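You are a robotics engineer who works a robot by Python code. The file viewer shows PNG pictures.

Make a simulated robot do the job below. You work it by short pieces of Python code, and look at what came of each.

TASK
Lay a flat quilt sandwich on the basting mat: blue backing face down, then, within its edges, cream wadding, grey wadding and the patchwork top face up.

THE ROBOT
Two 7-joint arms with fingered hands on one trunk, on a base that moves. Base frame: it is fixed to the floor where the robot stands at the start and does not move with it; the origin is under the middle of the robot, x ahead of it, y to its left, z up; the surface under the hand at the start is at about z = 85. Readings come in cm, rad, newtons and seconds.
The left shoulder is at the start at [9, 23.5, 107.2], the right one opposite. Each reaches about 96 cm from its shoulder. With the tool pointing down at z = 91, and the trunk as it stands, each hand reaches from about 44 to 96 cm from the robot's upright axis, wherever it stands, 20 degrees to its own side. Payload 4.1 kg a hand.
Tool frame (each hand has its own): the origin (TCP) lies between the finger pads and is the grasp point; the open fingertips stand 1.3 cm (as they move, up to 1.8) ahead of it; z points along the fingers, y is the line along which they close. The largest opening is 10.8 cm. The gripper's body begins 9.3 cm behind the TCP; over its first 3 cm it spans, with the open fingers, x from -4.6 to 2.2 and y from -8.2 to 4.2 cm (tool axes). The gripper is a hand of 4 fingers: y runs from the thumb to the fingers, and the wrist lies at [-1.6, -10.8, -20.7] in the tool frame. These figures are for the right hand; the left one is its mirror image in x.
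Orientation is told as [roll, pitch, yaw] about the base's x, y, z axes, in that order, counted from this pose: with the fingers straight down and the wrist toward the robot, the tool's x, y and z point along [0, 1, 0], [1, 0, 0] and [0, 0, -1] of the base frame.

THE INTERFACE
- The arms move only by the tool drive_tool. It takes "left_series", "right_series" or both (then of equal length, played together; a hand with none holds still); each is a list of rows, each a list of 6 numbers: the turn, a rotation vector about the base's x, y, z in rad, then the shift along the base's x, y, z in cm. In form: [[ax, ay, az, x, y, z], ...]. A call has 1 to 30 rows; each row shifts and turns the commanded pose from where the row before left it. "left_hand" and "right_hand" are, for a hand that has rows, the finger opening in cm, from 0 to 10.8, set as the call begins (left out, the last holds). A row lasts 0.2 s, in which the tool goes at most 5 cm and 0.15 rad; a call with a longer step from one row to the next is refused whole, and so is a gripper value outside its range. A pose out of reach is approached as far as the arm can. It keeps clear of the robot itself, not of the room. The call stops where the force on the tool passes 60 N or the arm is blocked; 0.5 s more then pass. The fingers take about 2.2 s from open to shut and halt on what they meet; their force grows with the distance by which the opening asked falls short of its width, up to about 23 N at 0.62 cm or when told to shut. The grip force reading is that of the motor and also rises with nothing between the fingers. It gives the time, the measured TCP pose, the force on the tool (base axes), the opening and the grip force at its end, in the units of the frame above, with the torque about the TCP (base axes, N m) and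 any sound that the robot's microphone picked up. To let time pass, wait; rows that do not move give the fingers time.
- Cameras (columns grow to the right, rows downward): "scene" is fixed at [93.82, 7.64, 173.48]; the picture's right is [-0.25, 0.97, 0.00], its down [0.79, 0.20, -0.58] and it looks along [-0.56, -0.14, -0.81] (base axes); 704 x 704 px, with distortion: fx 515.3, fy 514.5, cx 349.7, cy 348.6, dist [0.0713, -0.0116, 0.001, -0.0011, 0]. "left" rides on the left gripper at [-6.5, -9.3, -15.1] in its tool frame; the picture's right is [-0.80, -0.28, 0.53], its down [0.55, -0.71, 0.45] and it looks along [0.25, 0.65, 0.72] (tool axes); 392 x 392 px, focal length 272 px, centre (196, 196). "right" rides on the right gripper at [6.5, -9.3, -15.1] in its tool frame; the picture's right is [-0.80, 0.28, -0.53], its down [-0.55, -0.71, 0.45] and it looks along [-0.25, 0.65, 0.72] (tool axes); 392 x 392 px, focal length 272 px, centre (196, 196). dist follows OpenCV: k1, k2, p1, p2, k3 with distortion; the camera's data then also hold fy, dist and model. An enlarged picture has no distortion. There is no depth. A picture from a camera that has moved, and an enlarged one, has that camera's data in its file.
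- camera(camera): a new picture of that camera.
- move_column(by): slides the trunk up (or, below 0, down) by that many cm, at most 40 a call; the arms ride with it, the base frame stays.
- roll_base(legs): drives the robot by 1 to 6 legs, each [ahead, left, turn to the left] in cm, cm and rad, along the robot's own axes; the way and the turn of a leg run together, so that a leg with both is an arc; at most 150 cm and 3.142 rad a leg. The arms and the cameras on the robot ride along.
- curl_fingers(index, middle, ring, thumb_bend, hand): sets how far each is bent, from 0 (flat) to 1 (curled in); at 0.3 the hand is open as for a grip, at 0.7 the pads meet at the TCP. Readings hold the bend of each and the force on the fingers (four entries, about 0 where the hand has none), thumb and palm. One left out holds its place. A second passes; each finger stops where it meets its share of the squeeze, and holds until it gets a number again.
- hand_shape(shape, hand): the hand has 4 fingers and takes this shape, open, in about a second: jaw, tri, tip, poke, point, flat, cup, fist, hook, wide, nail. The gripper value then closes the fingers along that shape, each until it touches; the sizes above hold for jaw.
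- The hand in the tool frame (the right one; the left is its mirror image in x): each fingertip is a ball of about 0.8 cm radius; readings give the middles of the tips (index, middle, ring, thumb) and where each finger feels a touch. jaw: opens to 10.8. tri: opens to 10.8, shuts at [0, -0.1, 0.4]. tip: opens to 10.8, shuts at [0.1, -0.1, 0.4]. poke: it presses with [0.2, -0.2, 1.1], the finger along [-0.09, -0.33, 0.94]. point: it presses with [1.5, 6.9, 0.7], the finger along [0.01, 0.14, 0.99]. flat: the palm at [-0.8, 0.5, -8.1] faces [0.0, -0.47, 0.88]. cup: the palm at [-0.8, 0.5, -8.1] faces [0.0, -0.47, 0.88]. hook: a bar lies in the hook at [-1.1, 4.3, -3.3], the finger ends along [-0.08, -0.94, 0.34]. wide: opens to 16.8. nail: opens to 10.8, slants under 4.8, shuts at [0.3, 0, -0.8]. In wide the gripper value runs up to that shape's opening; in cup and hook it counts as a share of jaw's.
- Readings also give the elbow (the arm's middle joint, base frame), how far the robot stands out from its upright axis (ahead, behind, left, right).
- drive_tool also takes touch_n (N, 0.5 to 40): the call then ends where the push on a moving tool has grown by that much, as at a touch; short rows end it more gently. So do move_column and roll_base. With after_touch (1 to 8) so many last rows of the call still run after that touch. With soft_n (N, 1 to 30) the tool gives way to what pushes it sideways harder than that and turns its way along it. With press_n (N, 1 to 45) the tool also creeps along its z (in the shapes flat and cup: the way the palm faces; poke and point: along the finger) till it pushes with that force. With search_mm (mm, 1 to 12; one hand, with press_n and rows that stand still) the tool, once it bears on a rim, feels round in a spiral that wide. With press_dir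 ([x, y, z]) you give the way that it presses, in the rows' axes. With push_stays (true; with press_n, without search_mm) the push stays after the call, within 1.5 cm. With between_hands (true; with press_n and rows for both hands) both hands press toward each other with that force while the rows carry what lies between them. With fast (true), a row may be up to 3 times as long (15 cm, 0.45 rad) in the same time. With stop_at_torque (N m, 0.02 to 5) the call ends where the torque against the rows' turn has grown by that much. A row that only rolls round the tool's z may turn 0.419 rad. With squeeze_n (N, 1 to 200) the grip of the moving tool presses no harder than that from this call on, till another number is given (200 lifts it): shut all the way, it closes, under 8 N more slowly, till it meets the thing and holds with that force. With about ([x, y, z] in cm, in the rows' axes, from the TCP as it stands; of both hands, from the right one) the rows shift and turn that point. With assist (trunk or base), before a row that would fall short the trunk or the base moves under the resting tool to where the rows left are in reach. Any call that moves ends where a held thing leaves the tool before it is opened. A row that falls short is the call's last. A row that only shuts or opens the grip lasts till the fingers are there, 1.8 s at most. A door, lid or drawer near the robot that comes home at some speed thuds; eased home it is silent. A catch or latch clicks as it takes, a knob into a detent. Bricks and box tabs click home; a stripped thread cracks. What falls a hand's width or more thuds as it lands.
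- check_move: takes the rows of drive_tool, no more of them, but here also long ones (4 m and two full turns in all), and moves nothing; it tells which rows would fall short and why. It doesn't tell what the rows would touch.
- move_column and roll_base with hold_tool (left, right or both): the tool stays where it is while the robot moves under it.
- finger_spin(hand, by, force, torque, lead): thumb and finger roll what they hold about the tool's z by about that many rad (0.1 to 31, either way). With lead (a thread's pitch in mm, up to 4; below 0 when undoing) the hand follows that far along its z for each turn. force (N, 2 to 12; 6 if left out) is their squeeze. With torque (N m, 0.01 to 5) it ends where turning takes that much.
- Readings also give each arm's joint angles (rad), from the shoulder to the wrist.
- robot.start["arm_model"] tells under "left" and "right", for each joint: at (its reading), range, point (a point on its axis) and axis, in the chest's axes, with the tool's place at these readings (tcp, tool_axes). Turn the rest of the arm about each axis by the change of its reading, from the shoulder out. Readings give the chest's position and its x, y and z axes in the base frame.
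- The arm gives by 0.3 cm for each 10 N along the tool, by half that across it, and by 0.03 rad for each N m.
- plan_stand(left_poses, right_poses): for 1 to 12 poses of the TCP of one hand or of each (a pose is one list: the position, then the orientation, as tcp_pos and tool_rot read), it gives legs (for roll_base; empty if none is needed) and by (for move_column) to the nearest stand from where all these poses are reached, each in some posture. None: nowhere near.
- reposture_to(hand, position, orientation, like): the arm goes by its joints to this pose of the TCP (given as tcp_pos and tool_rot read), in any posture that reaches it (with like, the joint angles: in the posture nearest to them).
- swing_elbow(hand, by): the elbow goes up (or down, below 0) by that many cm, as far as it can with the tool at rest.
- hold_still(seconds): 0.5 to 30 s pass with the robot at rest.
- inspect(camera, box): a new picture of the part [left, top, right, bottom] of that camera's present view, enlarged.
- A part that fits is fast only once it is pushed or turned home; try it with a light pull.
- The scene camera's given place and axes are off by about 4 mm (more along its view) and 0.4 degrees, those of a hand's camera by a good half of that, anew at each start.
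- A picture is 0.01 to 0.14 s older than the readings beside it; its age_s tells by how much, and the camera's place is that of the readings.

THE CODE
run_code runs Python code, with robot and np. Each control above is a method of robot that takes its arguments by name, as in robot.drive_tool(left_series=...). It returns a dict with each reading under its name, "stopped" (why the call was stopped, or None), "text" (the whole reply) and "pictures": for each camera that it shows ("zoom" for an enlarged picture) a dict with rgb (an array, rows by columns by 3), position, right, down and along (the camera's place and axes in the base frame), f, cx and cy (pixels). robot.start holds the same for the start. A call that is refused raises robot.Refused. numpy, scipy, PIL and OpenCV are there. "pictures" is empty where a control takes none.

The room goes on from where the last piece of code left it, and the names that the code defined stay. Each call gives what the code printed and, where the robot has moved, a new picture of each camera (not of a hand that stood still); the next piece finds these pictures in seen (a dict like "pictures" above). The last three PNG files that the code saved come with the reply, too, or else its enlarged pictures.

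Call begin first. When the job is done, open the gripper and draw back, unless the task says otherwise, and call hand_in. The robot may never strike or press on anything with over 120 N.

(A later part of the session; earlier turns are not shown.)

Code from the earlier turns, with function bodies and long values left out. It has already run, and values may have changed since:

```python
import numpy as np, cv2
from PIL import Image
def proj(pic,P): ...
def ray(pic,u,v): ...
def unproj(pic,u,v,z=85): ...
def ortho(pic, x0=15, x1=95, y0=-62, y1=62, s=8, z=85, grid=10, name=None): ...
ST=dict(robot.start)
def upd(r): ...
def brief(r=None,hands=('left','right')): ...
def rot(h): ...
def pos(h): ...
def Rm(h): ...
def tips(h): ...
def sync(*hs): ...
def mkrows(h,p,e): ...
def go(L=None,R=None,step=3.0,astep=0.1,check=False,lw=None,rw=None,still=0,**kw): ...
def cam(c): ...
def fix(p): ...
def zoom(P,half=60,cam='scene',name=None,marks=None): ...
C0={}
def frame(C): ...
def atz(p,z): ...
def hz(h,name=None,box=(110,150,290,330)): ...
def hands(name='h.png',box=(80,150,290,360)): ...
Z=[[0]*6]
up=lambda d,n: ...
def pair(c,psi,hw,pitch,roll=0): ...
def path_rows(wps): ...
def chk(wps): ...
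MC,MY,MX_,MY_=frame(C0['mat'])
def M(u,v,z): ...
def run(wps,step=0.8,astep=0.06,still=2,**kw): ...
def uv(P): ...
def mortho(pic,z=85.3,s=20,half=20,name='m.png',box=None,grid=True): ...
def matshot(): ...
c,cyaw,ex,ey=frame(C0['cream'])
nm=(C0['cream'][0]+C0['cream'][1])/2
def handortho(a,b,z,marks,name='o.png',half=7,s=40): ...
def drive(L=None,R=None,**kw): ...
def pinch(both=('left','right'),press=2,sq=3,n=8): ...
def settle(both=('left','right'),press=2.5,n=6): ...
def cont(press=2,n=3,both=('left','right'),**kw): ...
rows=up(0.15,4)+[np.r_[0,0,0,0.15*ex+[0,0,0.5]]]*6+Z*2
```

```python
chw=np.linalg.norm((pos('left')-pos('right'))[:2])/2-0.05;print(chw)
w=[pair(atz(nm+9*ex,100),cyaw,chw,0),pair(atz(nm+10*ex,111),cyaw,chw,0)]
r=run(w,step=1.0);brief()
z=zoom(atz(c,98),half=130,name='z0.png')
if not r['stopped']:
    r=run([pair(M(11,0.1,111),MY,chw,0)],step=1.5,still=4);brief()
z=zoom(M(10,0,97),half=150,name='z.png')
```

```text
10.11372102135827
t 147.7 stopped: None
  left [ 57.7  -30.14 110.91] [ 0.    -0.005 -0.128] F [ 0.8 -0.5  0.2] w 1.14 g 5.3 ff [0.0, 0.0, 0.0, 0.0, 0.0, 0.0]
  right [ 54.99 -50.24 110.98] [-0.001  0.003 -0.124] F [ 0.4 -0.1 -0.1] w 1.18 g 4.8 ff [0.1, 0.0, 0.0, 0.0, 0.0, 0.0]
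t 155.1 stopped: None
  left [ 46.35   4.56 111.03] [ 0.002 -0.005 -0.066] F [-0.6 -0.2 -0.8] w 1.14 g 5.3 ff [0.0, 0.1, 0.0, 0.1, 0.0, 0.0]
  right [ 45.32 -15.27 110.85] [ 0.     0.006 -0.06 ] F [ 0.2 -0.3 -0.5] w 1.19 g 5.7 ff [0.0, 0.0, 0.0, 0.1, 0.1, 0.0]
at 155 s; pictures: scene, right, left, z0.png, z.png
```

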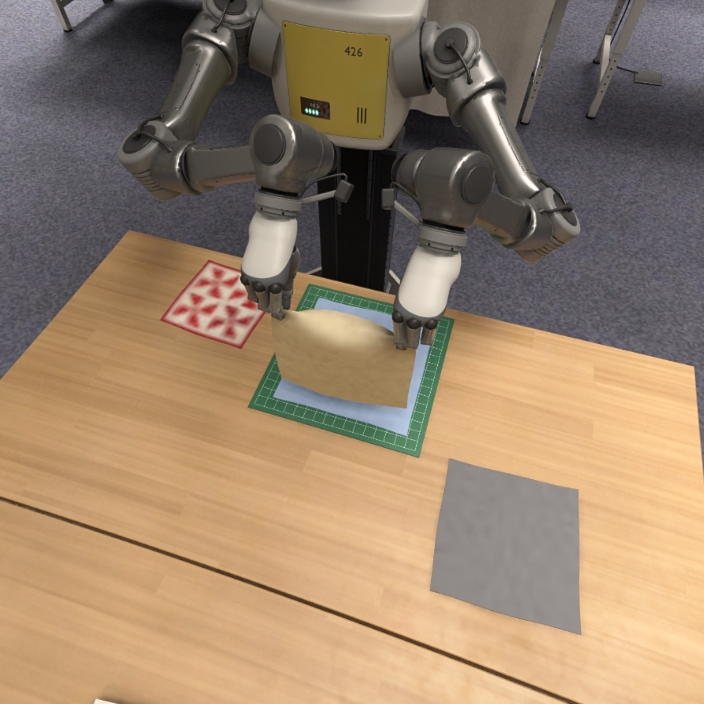

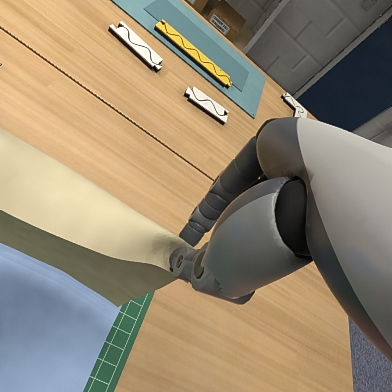

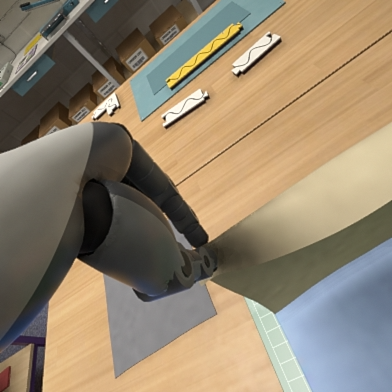

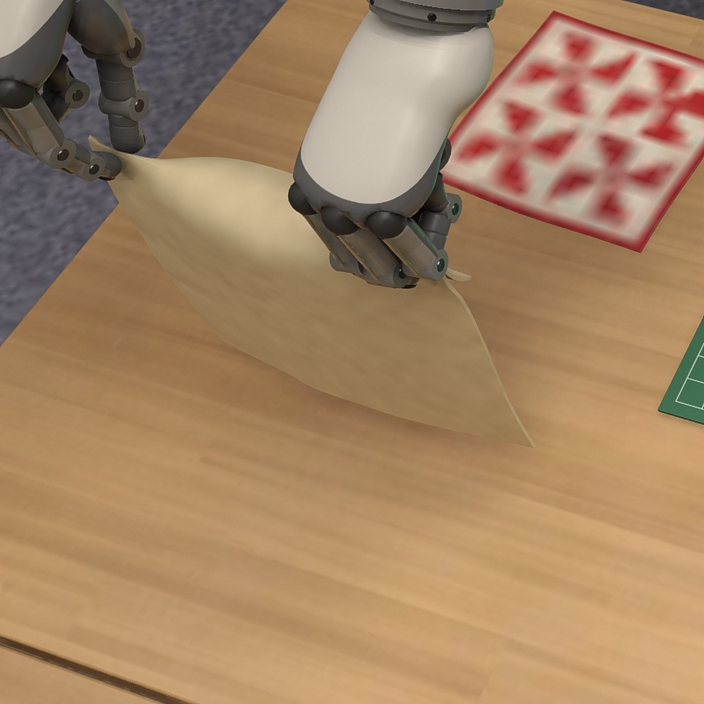

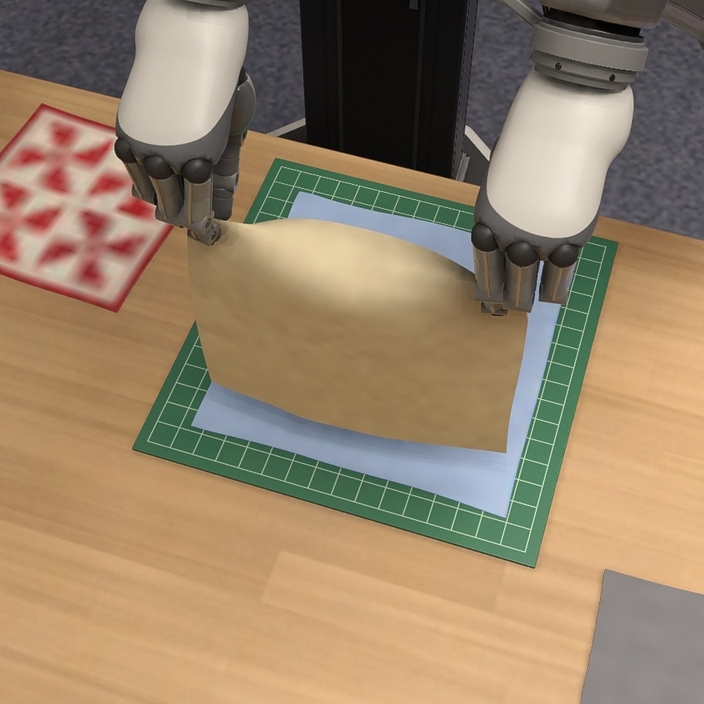

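```python
def tri(obs):
    A=np.zeros((3,3));b=np.zeros(3)
    for pic,u,v in obs:
        d=ray(pic,u,v);d/=np.linalg.norm(d);Pm=np.eye(3)-np.outer(d,d);A+=Pm;b+=Pm@np.asarray(pic['position'])
    X=np.linalg.solve(A,b)
    return X,[float(np.round(np.linalg.norm(np.cross(X-pic['position'],ray(pic,u,v)/np.linalg.norm(ray(pic,u,v)))),2)) for pic,u,v in obs]
for o in([(z,506,452),(seen['left'],277,314)],[(z,211,381),(seen['right'],118,307)]):
    X,e=tri(o);print(X.round(2),uv(X).round(2),e)
print(uv(pos('left')),uv(pos('right')))
```

```text
[46.14  6.84 89.46] [10.37 12.42] [0.24, 0.24]
[ 45.52 -17.3   89.49] [ 11.27 -11.71] [0.05, 0.05]
[10.71698991 10.15921911] [10.93614838 -9.69630329]
at 155 s; pictures: none, as the robot has not moved
```

```python
u0=12.3;v0=-0.05
r=run([pair(M(u0,v0,108.5),MY,chw,0)],step=0.6,still=3)
r=run([pair(M(u0,v0,106.8),MY,chw,0),pair(M(u0-3,v0,105.9),MY,chw,0),pair(M(u0-6,v0,104.3),MY,chw,0)],step=0.5);brief()
z=matshot();Image.fromarray(z['rgb']).save('z.png');mortho(z,z=85.5,box=(-12.25,12.15,-12.07,12.33))
```

```text
t 161.7 stopped: None
  left [ 41.85   4.84 104.38] [ 0.    -0.005 -0.066] F [ 0.1 -0.4  0.1] w 1.14 g 5.0 ff [0.0, 0.0, 0.0, 0.0, 0.0, 0.0]
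  right [ 40.63 -15.33 104.12] [ 0.     0.006 -0.06 ] F [-0.5  0.   0.1] w 1.27 g 5.6 ff [0.0, 0.0, 0.0, 0.0, 0.1, 0.1]
at 162 s; pictures: scene, right, left, z.png, m.png
```

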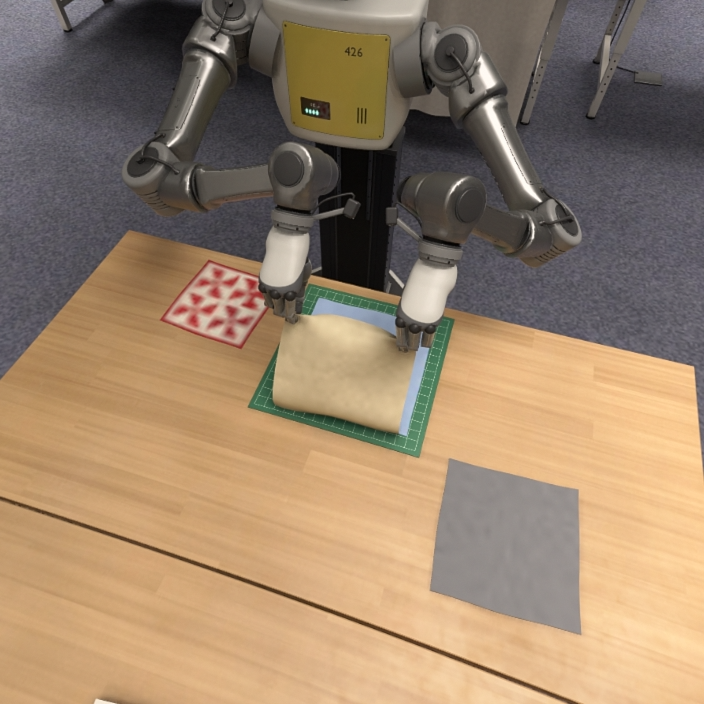

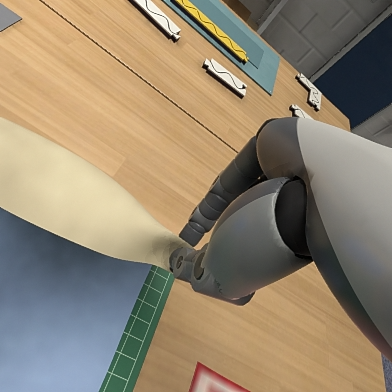

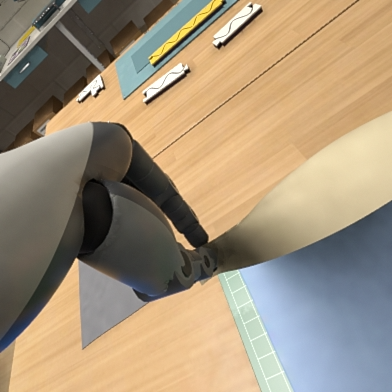

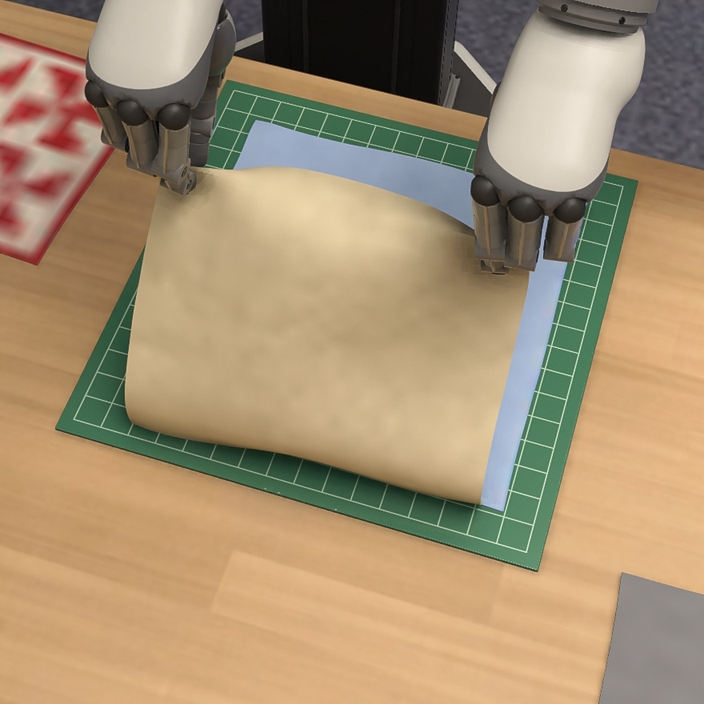

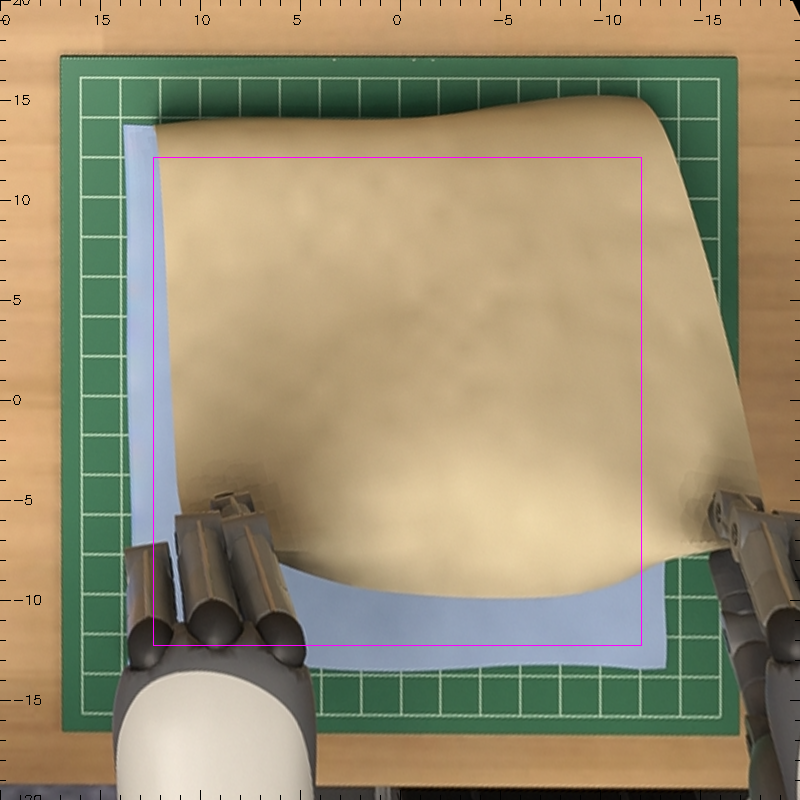

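```python
r=run([pair(M(2.0,v0,104.3),MY,chw,0)],step=0.5,still=3);brief()
z=matshot();Image.fromarray(z['rgb']).save('z.png');mortho(z,z=85.5,box=(-12.25,12.15,-12.07,12.33))
```

```text
t 164.6 stopped: None
  left [ 37.52   5.21 104.16] [ 0.    -0.005 -0.066] F [ 0.4 -0.5  0.2] w 1.14 g 5.0 ff [0.1, 0.1, 0.1, 0.0, 0.0, 0.0]
  right [ 36.26 -14.97 104.16] [-0.002  0.005 -0.061] F [ 0.3 -0.7 -0.4] w 1.27 g 5.2 ff [0.0, 0.1, 0.1, 0.1, 0.0, 0.0]
at 165 s; pictures: scene, right, left, z.png, m.png
```

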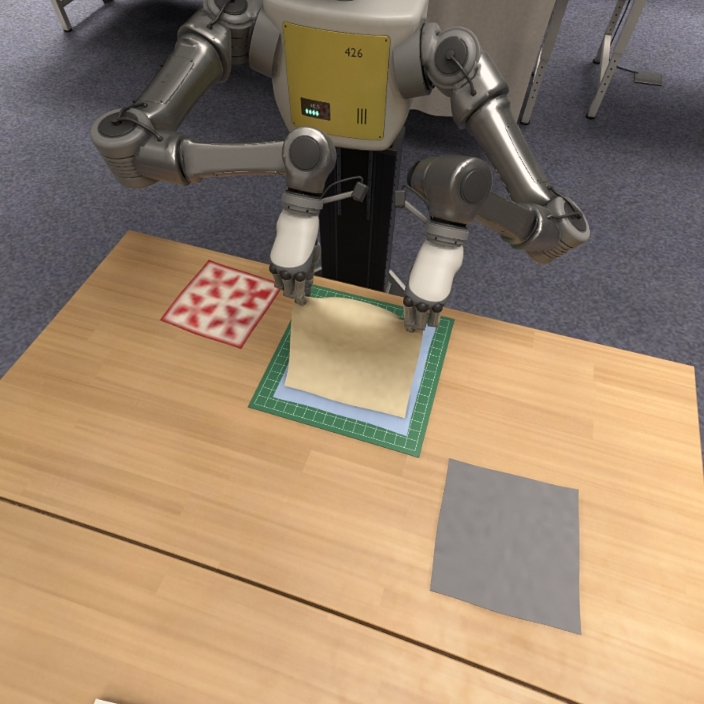

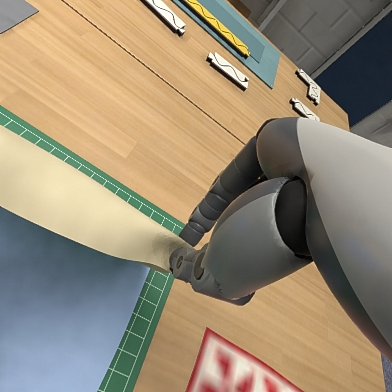

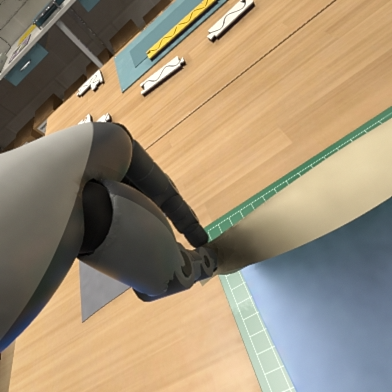

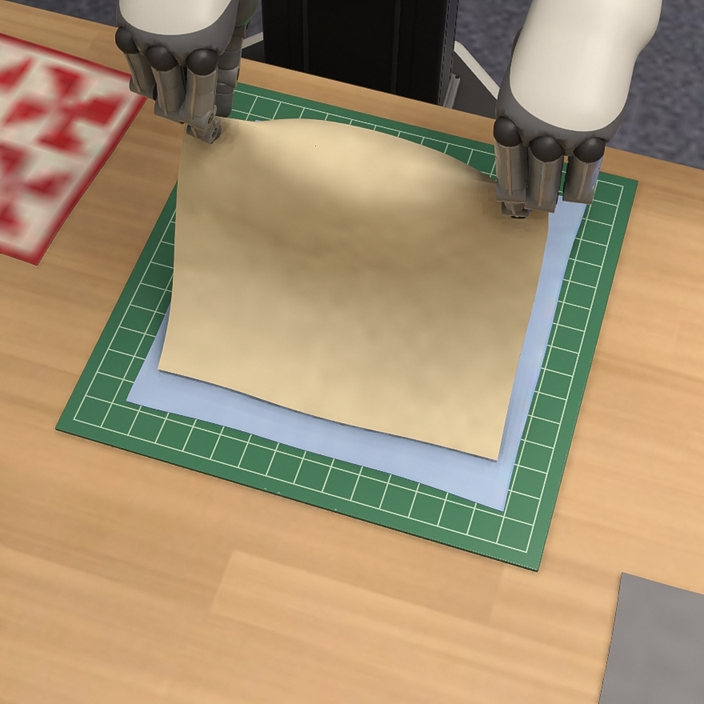

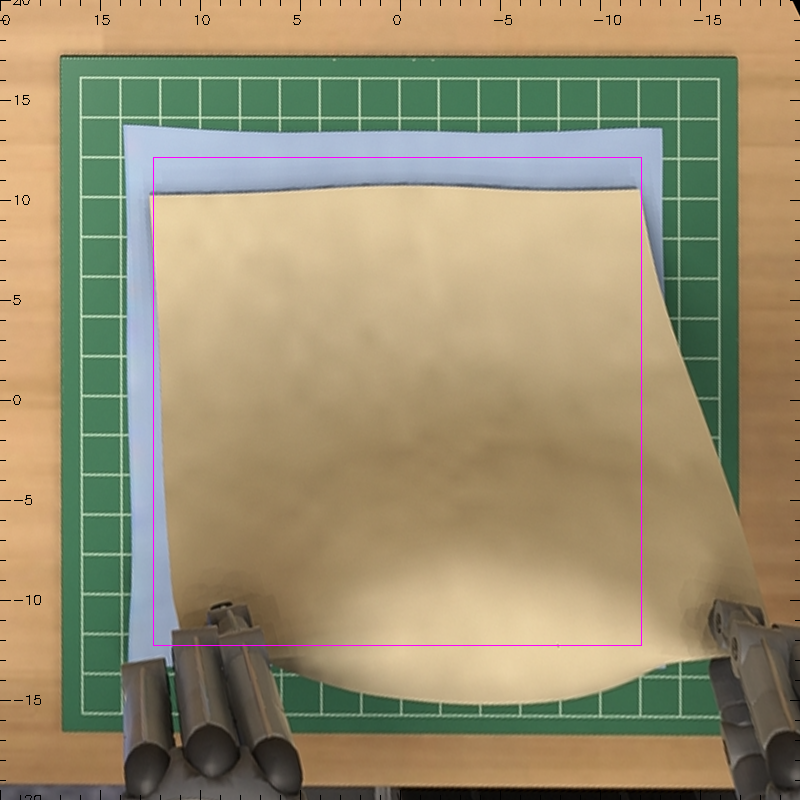

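```python
psi=MY-0.012
r=run([pair(M(6,v0,106.8),MY,chw,0),pair(M(10,v0,109),psi,chw,0),pair(M(13.0,v0,108.5),psi,chw,0)],step=0.5,still=5)
u0=13.0
r=run([pair(M(u0,v0,106.9),psi,chw,0),pair(M(u0-3,v0,106.3),psi,chw,0),pair(M(u0-6,v0,105.2),psi,chw,0),pair(M(u0-8.4,v0,104.0),psi,chw,0)],step=0.5,still=3);brief()
z=matshot();Image.fromarray(z['rgb']).save('z.png');mortho(z,z=85.5,box=(-12.25,12.15,-12.07,12.33))
```

```text
t 178.0 stopped: None
  left [ 40.3    4.79 103.95] [-0.001 -0.003 -0.076] F [-1.7 -0.3 -1. ] w 1.14 g 5.4 ff [0.0, 0.0, 0.1, 0.0, 0.0, 0.1]
  right [ 38.88 -15.2  103.92] [-0.003  0.005 -0.071] F [ 0.3 -0.8 -0.3] w 1.27 g 4.5 ff [0.0, 0.0, 0.0, 0.1, 0.0, 0.0]
at 178 s; pictures: scene, right, left, z.png, m.png
```

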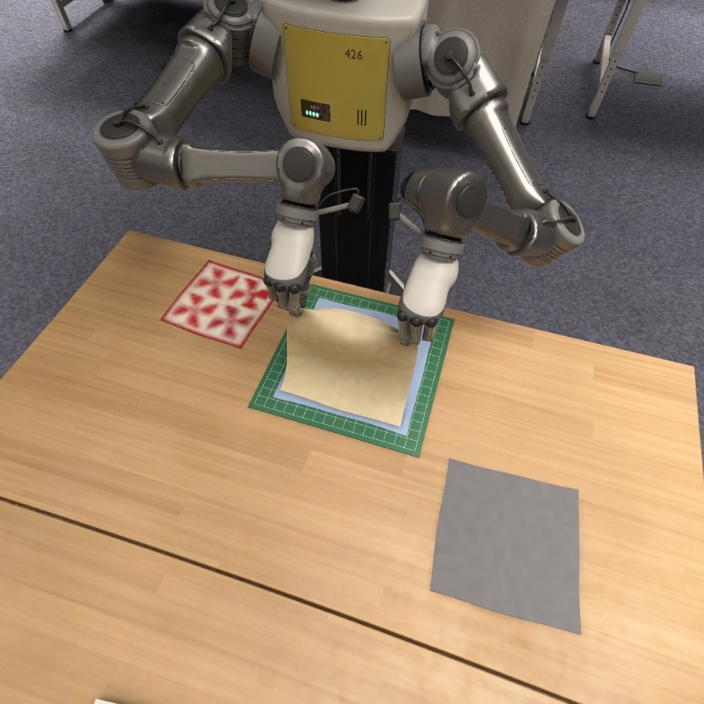

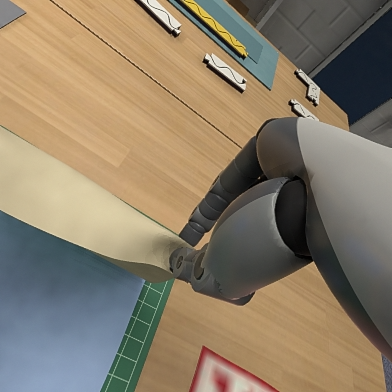

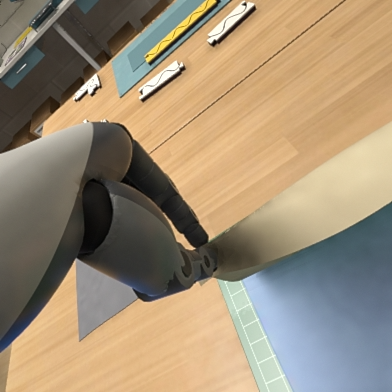

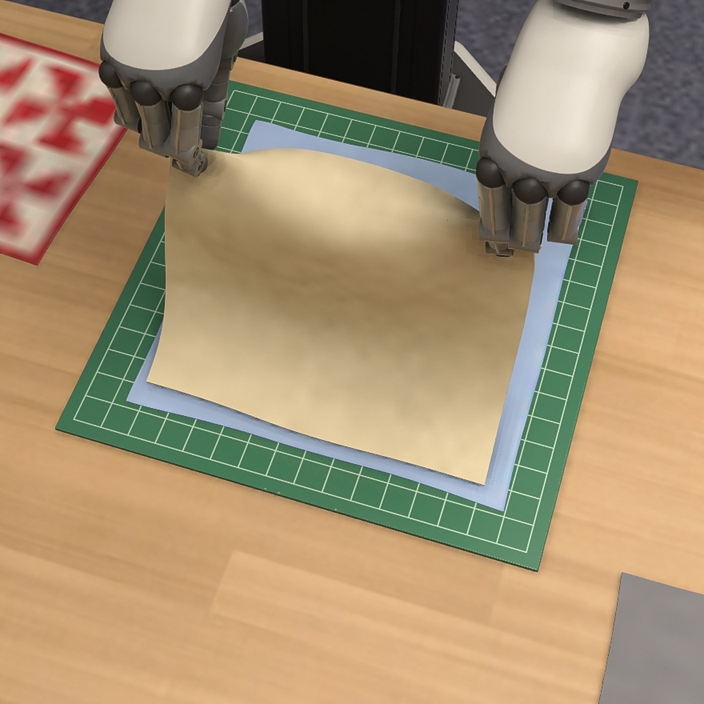

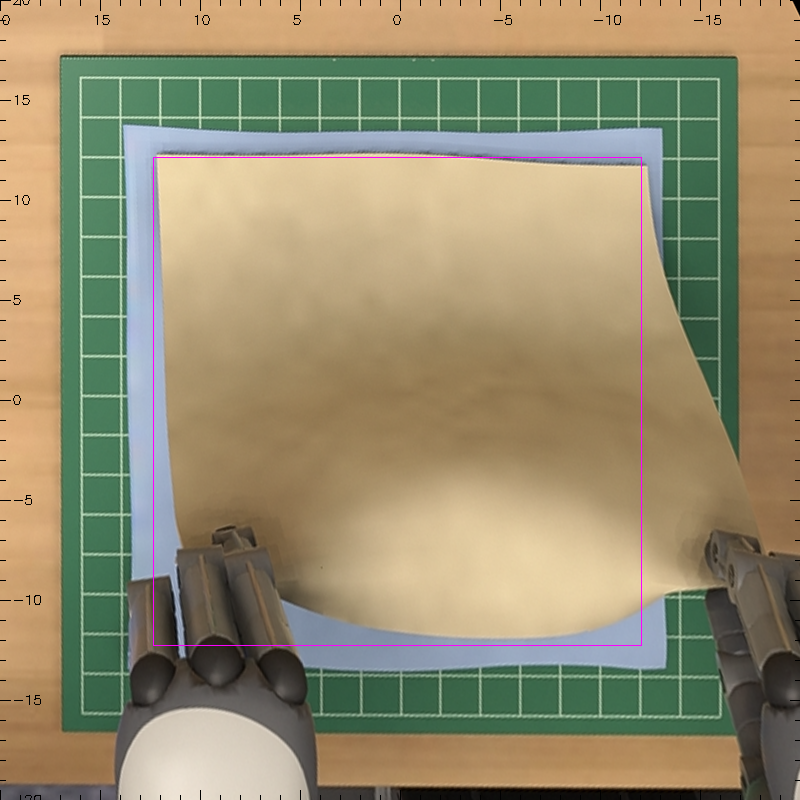

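```python
psi=MY-0.004;v0=0.1
r=run([pair(M(1.0,v0,100.6),psi,chw,0),pair(M(-2.3,v0,97),psi,chw,0),pair(M(-5,v0,93),psi,chw,0)],step=0.5,still=3);brief()
z=matshot();Image.fromarray(z['rgb']).save('z.png');mortho(z,z=85.5,box=(-12.25,12.15,-12.07,12.33));print(ST['left_elbow'],ST['right_elbow'])
```

```text
t 185.8 stopped: None
  left [30.66  5.44 92.78] [-0.002 -0.003 -0.067] F [ 0.4 -0.1  0.2] w 1.14 g 5.0 ff [0.0, 0.0, 0.0, 0.1, 0.0, 0.0]
  right [ 29.4  -14.6   93.03] [-0.003  0.005 -0.071] F [ 0.7 -0.1  0.3] w 1.27 g 5.3 ff [0.1, 0.0, 0.0, 0.0, 0.0, 0.1]
[-1.76, 28.66, 97.35] [21.75, -49.42, 112.22]
at 186 s; pictures: scene, right, left, z.png, m.png
```

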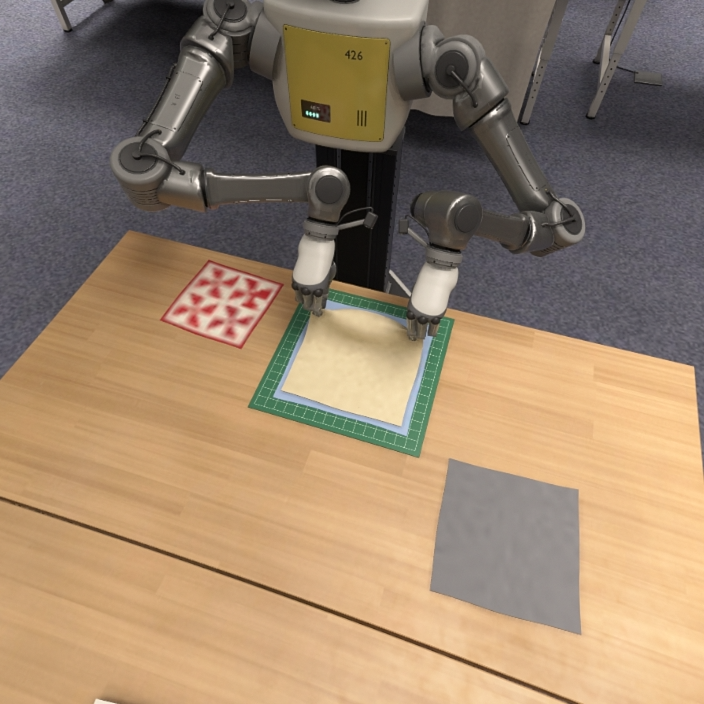

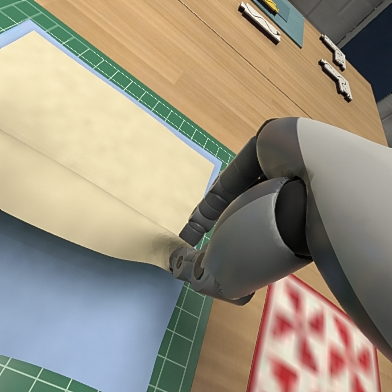

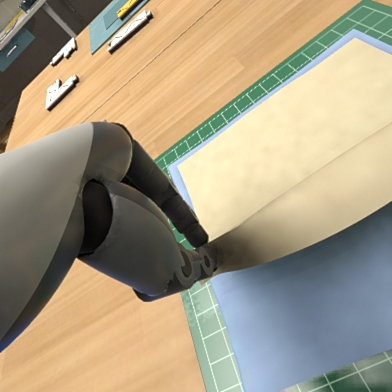

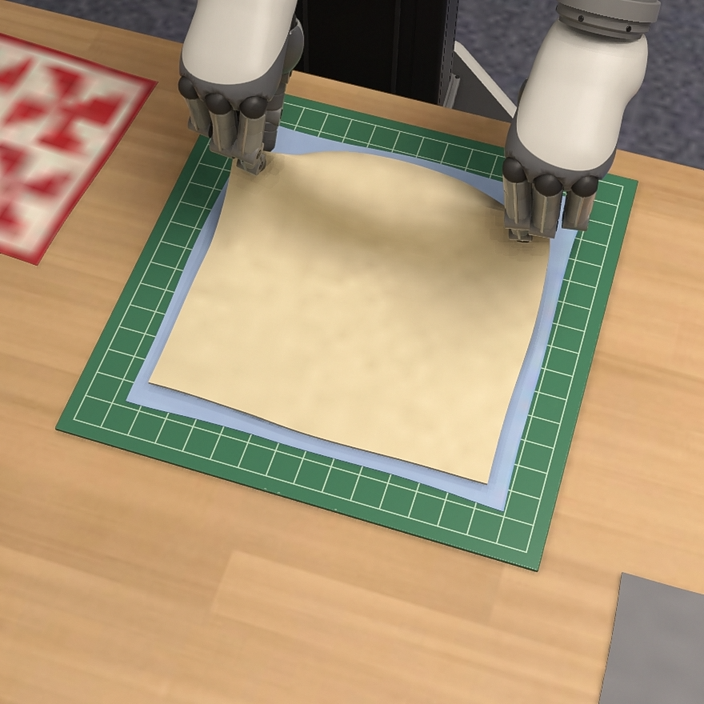

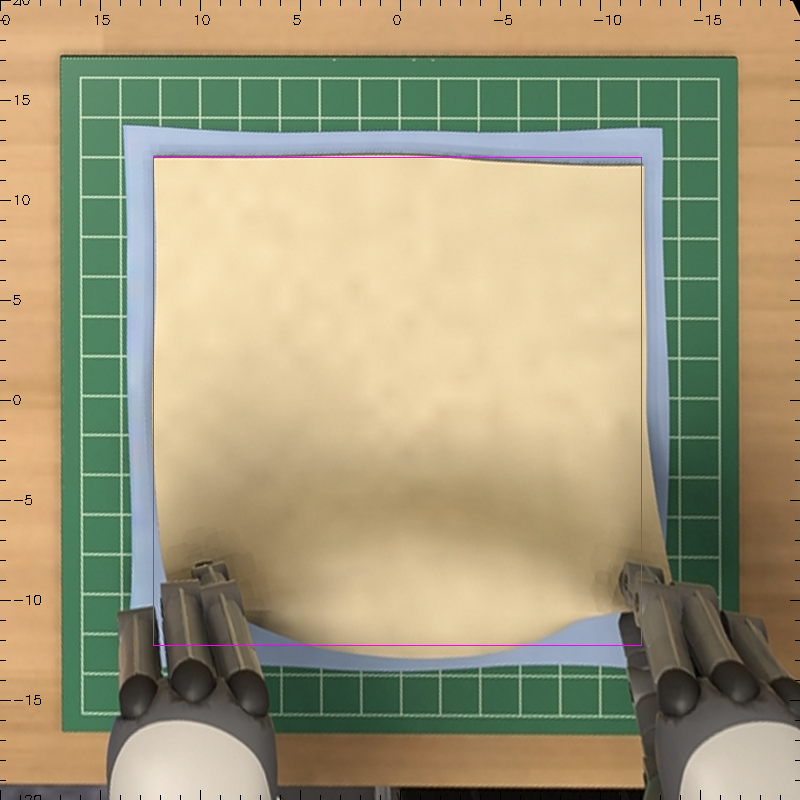

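```python
r=run([pair(M(-6.4,v0,90.6),psi,chw,0),pair(M(-7.0,v0,89.4),psi,chw,0)],step=0.4,still=2);brief()
hands('h.png',box=(40,130,300,390))
if not r['stopped']:
    rows=Z*3+up(0.6,6)
    r=drive(rows,rows,left_hand=4,right_hand=4)
    r=run([pair(M(-10,v0,99),psi,chw+3,-0.4)],step=1.5,astep=0.08);brief()
z=matshot();Image.fromarray(z['rgb']).save('z.png');mortho(z,z=85.5,box=(-12.25,12.15,-12.07,12.33))
```

```text
t 188.9 stopped: None
  left [28.4   5.69 89.3 ] [-0.002 -0.003 -0.067] F [ 0.1  0.  -0.1] w 1.14 g 4.2 ff [0.0, 0.1, 0.0, 0.0, 0.1, 0.0]
  right [ 27.27 -14.18  89.43] [-0.003  0.005 -0.071] F [-0.6  0.1  0. ] w 1.27 g 5.5 ff [0.0, 0.1, 0.0, 0.0, 0.0, 0.1]
t 195.3 stopped: None
  left [25.68  8.83 98.77] [-0.004 -0.405 -0.069] F [-0.1  0.3  0.5] w 4.08 g 0.0 ff [0.0, 0.0, 0.0, 0.0, 0.0, 0.0]
  right [ 23.87 -17.03  98.88] [ 0.    -0.391 -0.067] F [-0.1 -0.7 -0.2] w 3.97 g 0.0 ff [0.0, 0.1, 0.0, 0.0, 0.0, 0.1]
at 195 s; pictures: scene, right, left, h.png, z.png, m.png
```

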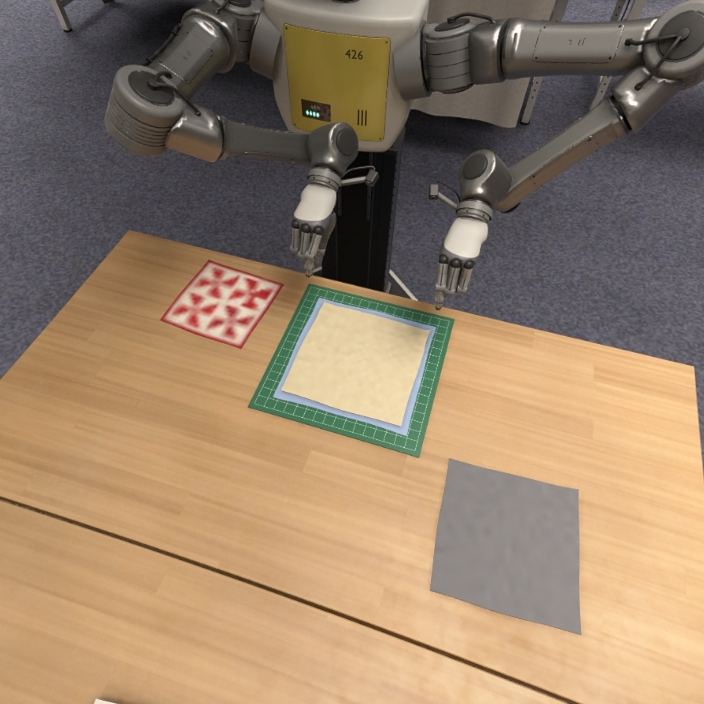

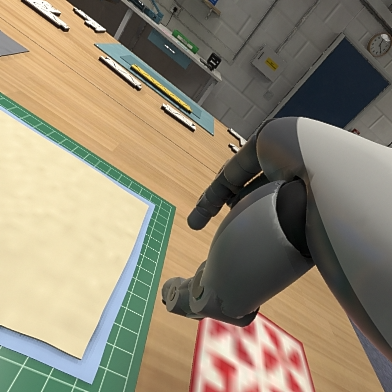

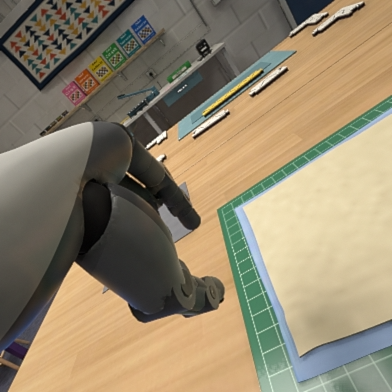

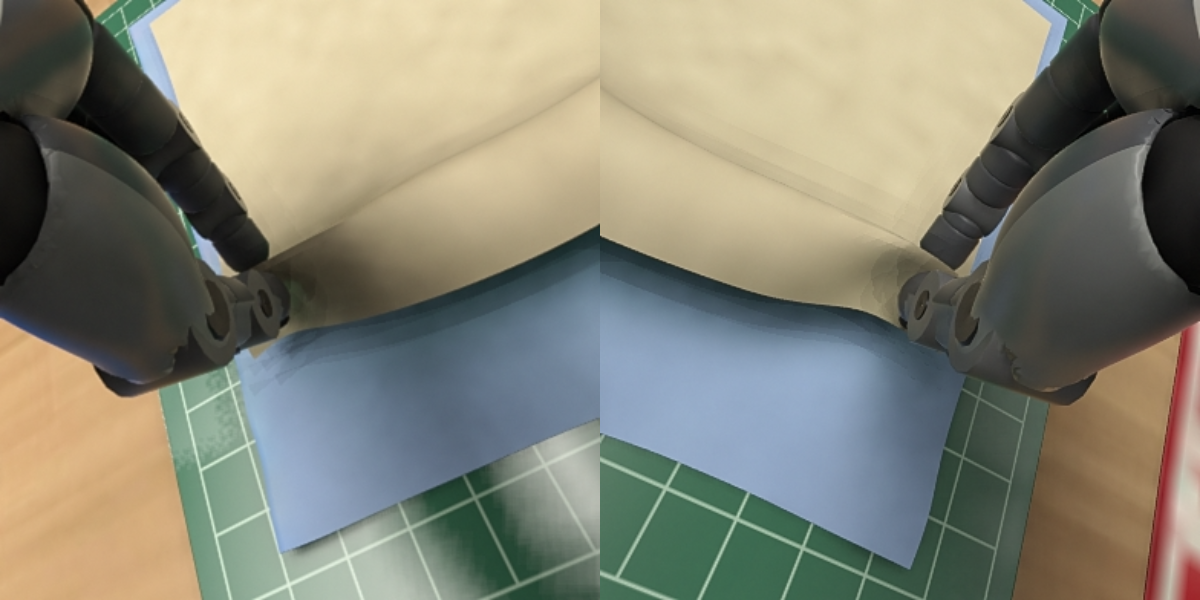

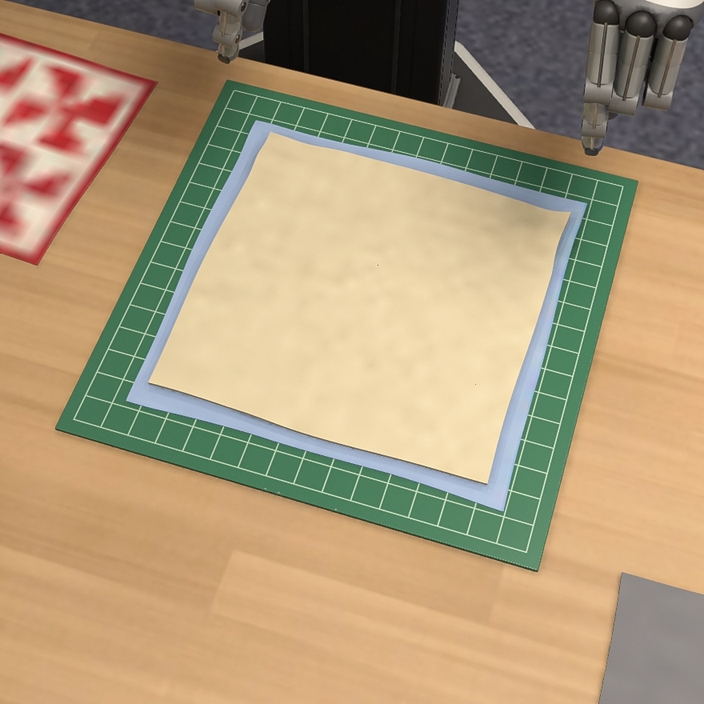

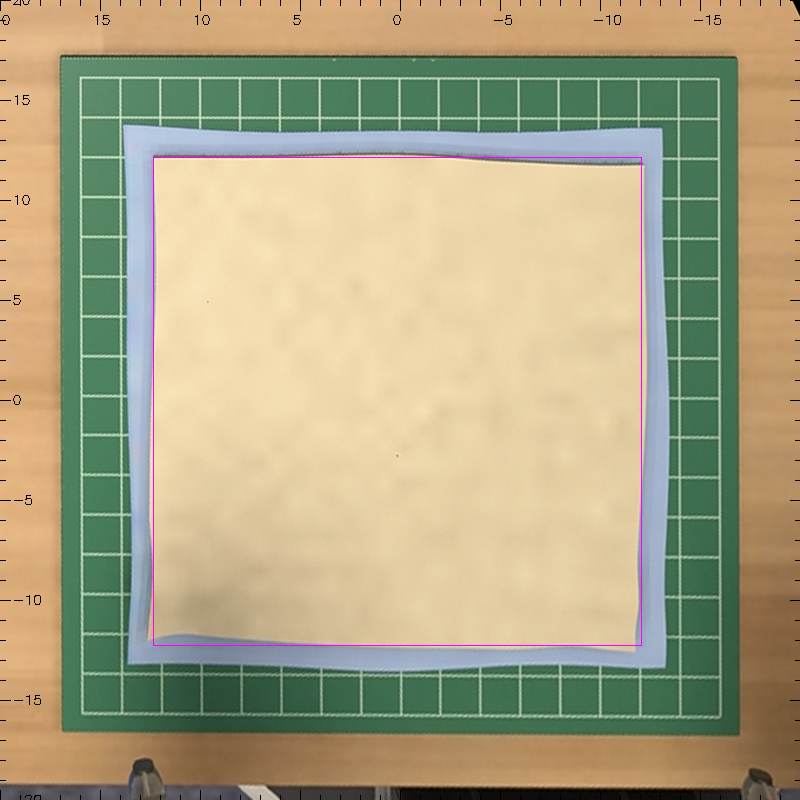

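```python
a=robot.inspect(camera='left',box=[250,250,390,390])['pictures']['zoom'];b=robot.inspect(camera='right',box=[0,250,140,390])['pictures']['zoom']
Image.fromarray(np.hstack([cv2.resize(a['rgb'],(600,600)),cv2.resize(b['rgb'],(600,600))])).save('h.png')
CREAM=matshot();zl=zoom(M(-11,11,85.5),half=30,name='zl.png');zr=zoom(M(-11,-11,85.5),half=30,name='zr.png')
print(ST['left_elbow'],ST['left_joint angles'],ST['right_elbow'],ST['right_joint angles'],ST['stands out'])
```

```text
[-3.56, 36.56, 133.14] [1.754, 1.628, -2.552, 2.519, -0.405, -0.972, 2.185] [22.92, -44.66, 125.81] [1.679, 0.386, -1.826, 2.417, 0.611, -1.969, 2.496] [55.3, 28.9, 67.1, 31.0]
at 195 s; pictures: h.png, zl.png, zr.png
```

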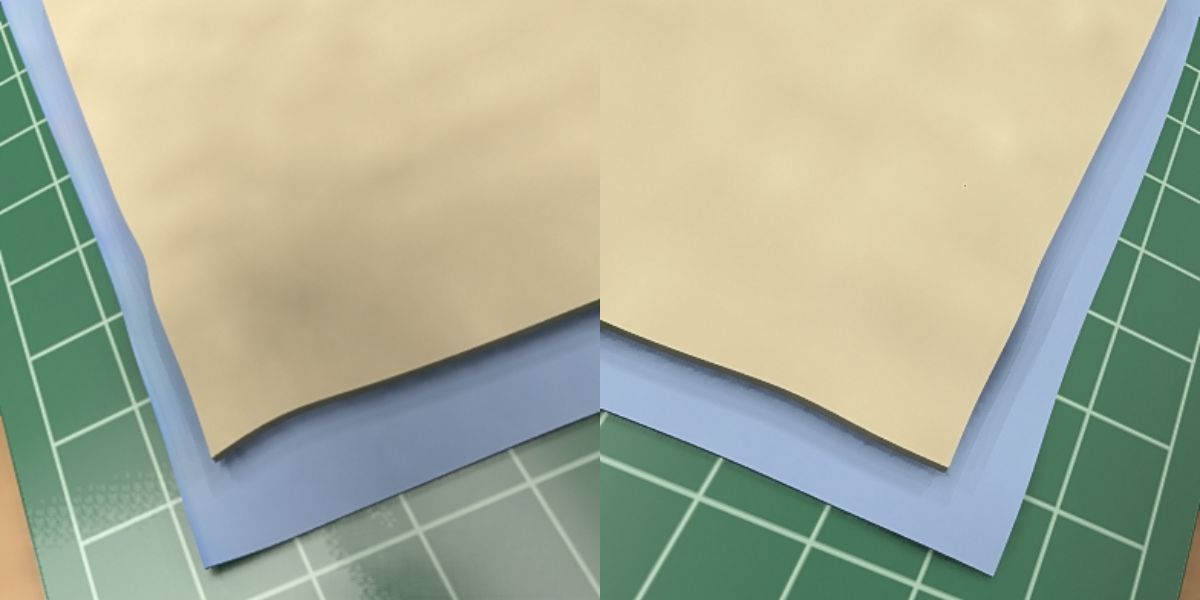

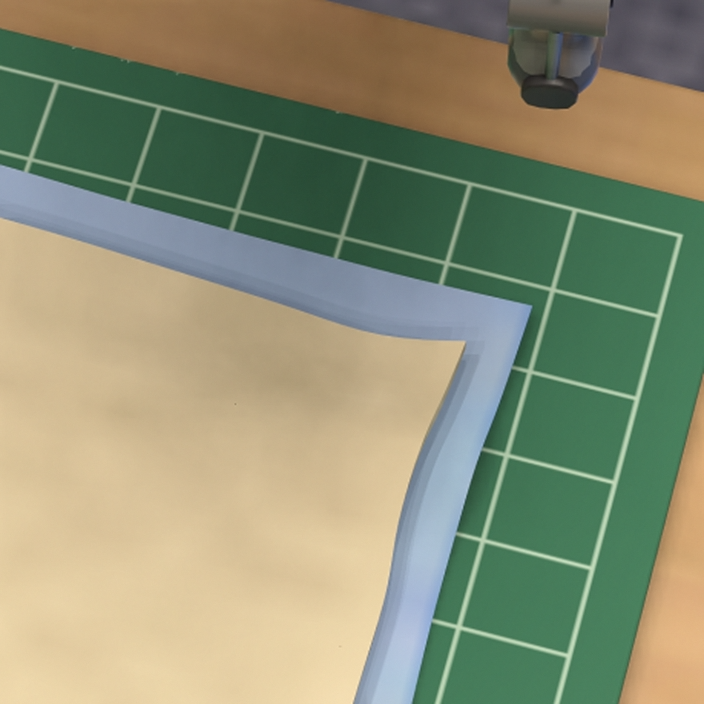

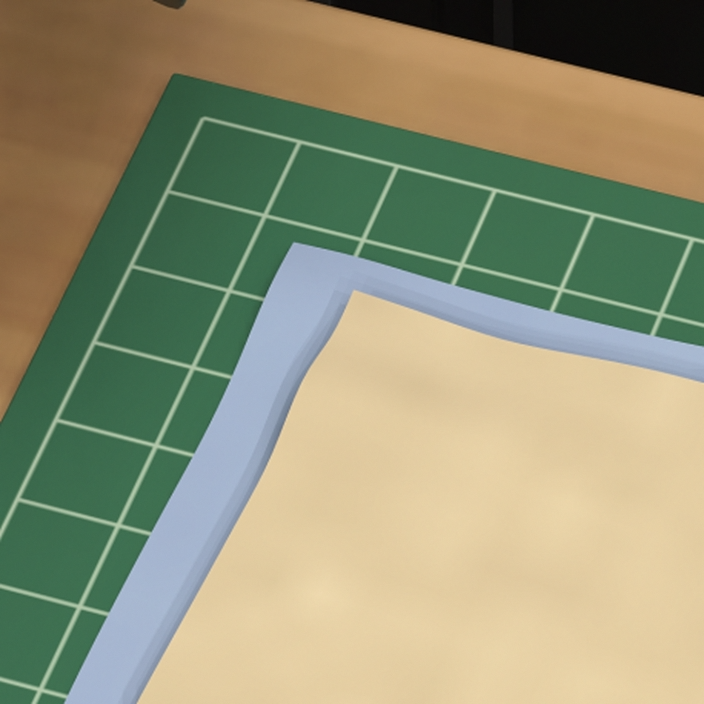

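```python
w=[pair([45,-12,104],0,12,-0.2)]
print(chk(w));r=run(w,step=2,astep=0.1);brief();print(ST['left_elbow'],ST['left_joint angles'],ST['right_elbow'],ST['right_joint angles'])
r=upd(robot.roll_base(legs=[[0,34,0]]));sync();brief();print(ST['robot x, y, heading'])
c,gyaw,ex,ey=frame(C0['grey'])
nm=(C0['grey'][0]+C0['grey'][1])/2
ghw=9.2
w=[pair(atz(nm+3.3*ex,95),gyaw,ghw,0),pair(atz(nm+3.3*ex,88.0),gyaw,ghw,0)]
print(chk(w+[pair(atz(nm+9*ex,109),gyaw,ghw,0),pair(M(12,0,109),MY,ghw,0),pair(M(3,0,102),MY,ghw,0),pair(M(-7,0,89),MY,ghw,0)]))
r=run(w[:1],step=2,left_hand=3.5,right_hand=3.5)
if not r['stopped']: run(w[1:],step=1.2,still=3)
brief();print(ST['left_elbow'],ST['right_elbow'])
a,b=hands('h.png',box=(40,130,300,390))
handortho(a,b,85.25,C0['grey'])
```

```text
every row is in reach
left fingertips at the last pose, as now bent (base frame): [[47.7, -0.1, 104.1], [43.5, 0.9, 108.8], [42.9, 2.6, 109.6], [42.1, 0.1, 103.0]]
right fingertips at the last pose, as now bent (base frame): [[47.8, -23.8, 104.0], [43.5, -24.7, 108.8], [43.1, -26.5, 109.6], [42.3, -24.0, 103.0]]
t 198.5 stopped: None
  left [ 45.    -0.11 103.86] [-0.001 -0.204  0.001] F [-0.8 -0.9  1.2] w 4.08 g 0.2 ff [0.0, 0.0, 0.0, 0.1, 0.0, 0.1]
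  right [ 44.94 -24.   103.83] [-0.004 -0.195  0.002] F [ 0.1  0.6 -1. ] w 3.97 g 0.0 ff [0.1, 0.1, 0.0, 0.0, 0.0, 0.1]
[10.42, 25.54, 137.67] [1.881, 1.169, -2.15, 2.098, 0.583, -0.829, 1.887] [20.16, -56.81, 131.91] [1.735, 0.75, -1.756, 1.969, 0.766, -1.213, 1.874]
t 200.9 stopped: None
  left [ 45.41  32.52 103.99] [-0.001 -0.205 -0.009] F [-0.8 -0.2 -0.9] w 4.08 g 0.0 ff [0.0, 0.0, 0.0, 0.1, 0.1, 0.0]
  right [ 45.17   8.95 103.87] [-0.002 -0.195 -0.008] F [ 0.4 -0.4  0.6] w 3.97 g 0.0 ff [0.0, 0.1, 0.1, 0.0, 0.1, 0.1]
[-24.01, 12.02, -0.012]
every row is in reach
left fingertips at the last pose, as now bent (base frame): [[31.4, 4.8, 88.6], [28.2, 6.0, 94.1], [28.0, 7.8, 95.0], [25.7, 5.4, 88.7]]
right fingertips at the last pose, as now bent (base frame): [[30.3, -13.8, 88.5], [26.9, -14.5, 94.0], [26.6, -16.3, 94.9], [24.7, -13.6, 88.6]]
t 205.5 stopped: None
  left [55.22 36.74 87.81] [-0.003  0.001  0.003] F [-0.1  0.3  0.4] w 3.79 g 0.0 ff [0.0, 0.1, 0.0, 0.1, 0.0, 0.0]
  right [55.37 17.93 87.77] [-0.004 -0.002 -0.002] F [-0.6 -0.3 -0.7] w 3.43 g 0.1 ff [0.0, 0.1, 0.0, 0.0, 0.0, 0.0]
[18.75, 53.3, 126.84] [23.07, -8.58, 119.64]
at 205 s; pictures: scene, right, left, h.png, o.png
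```

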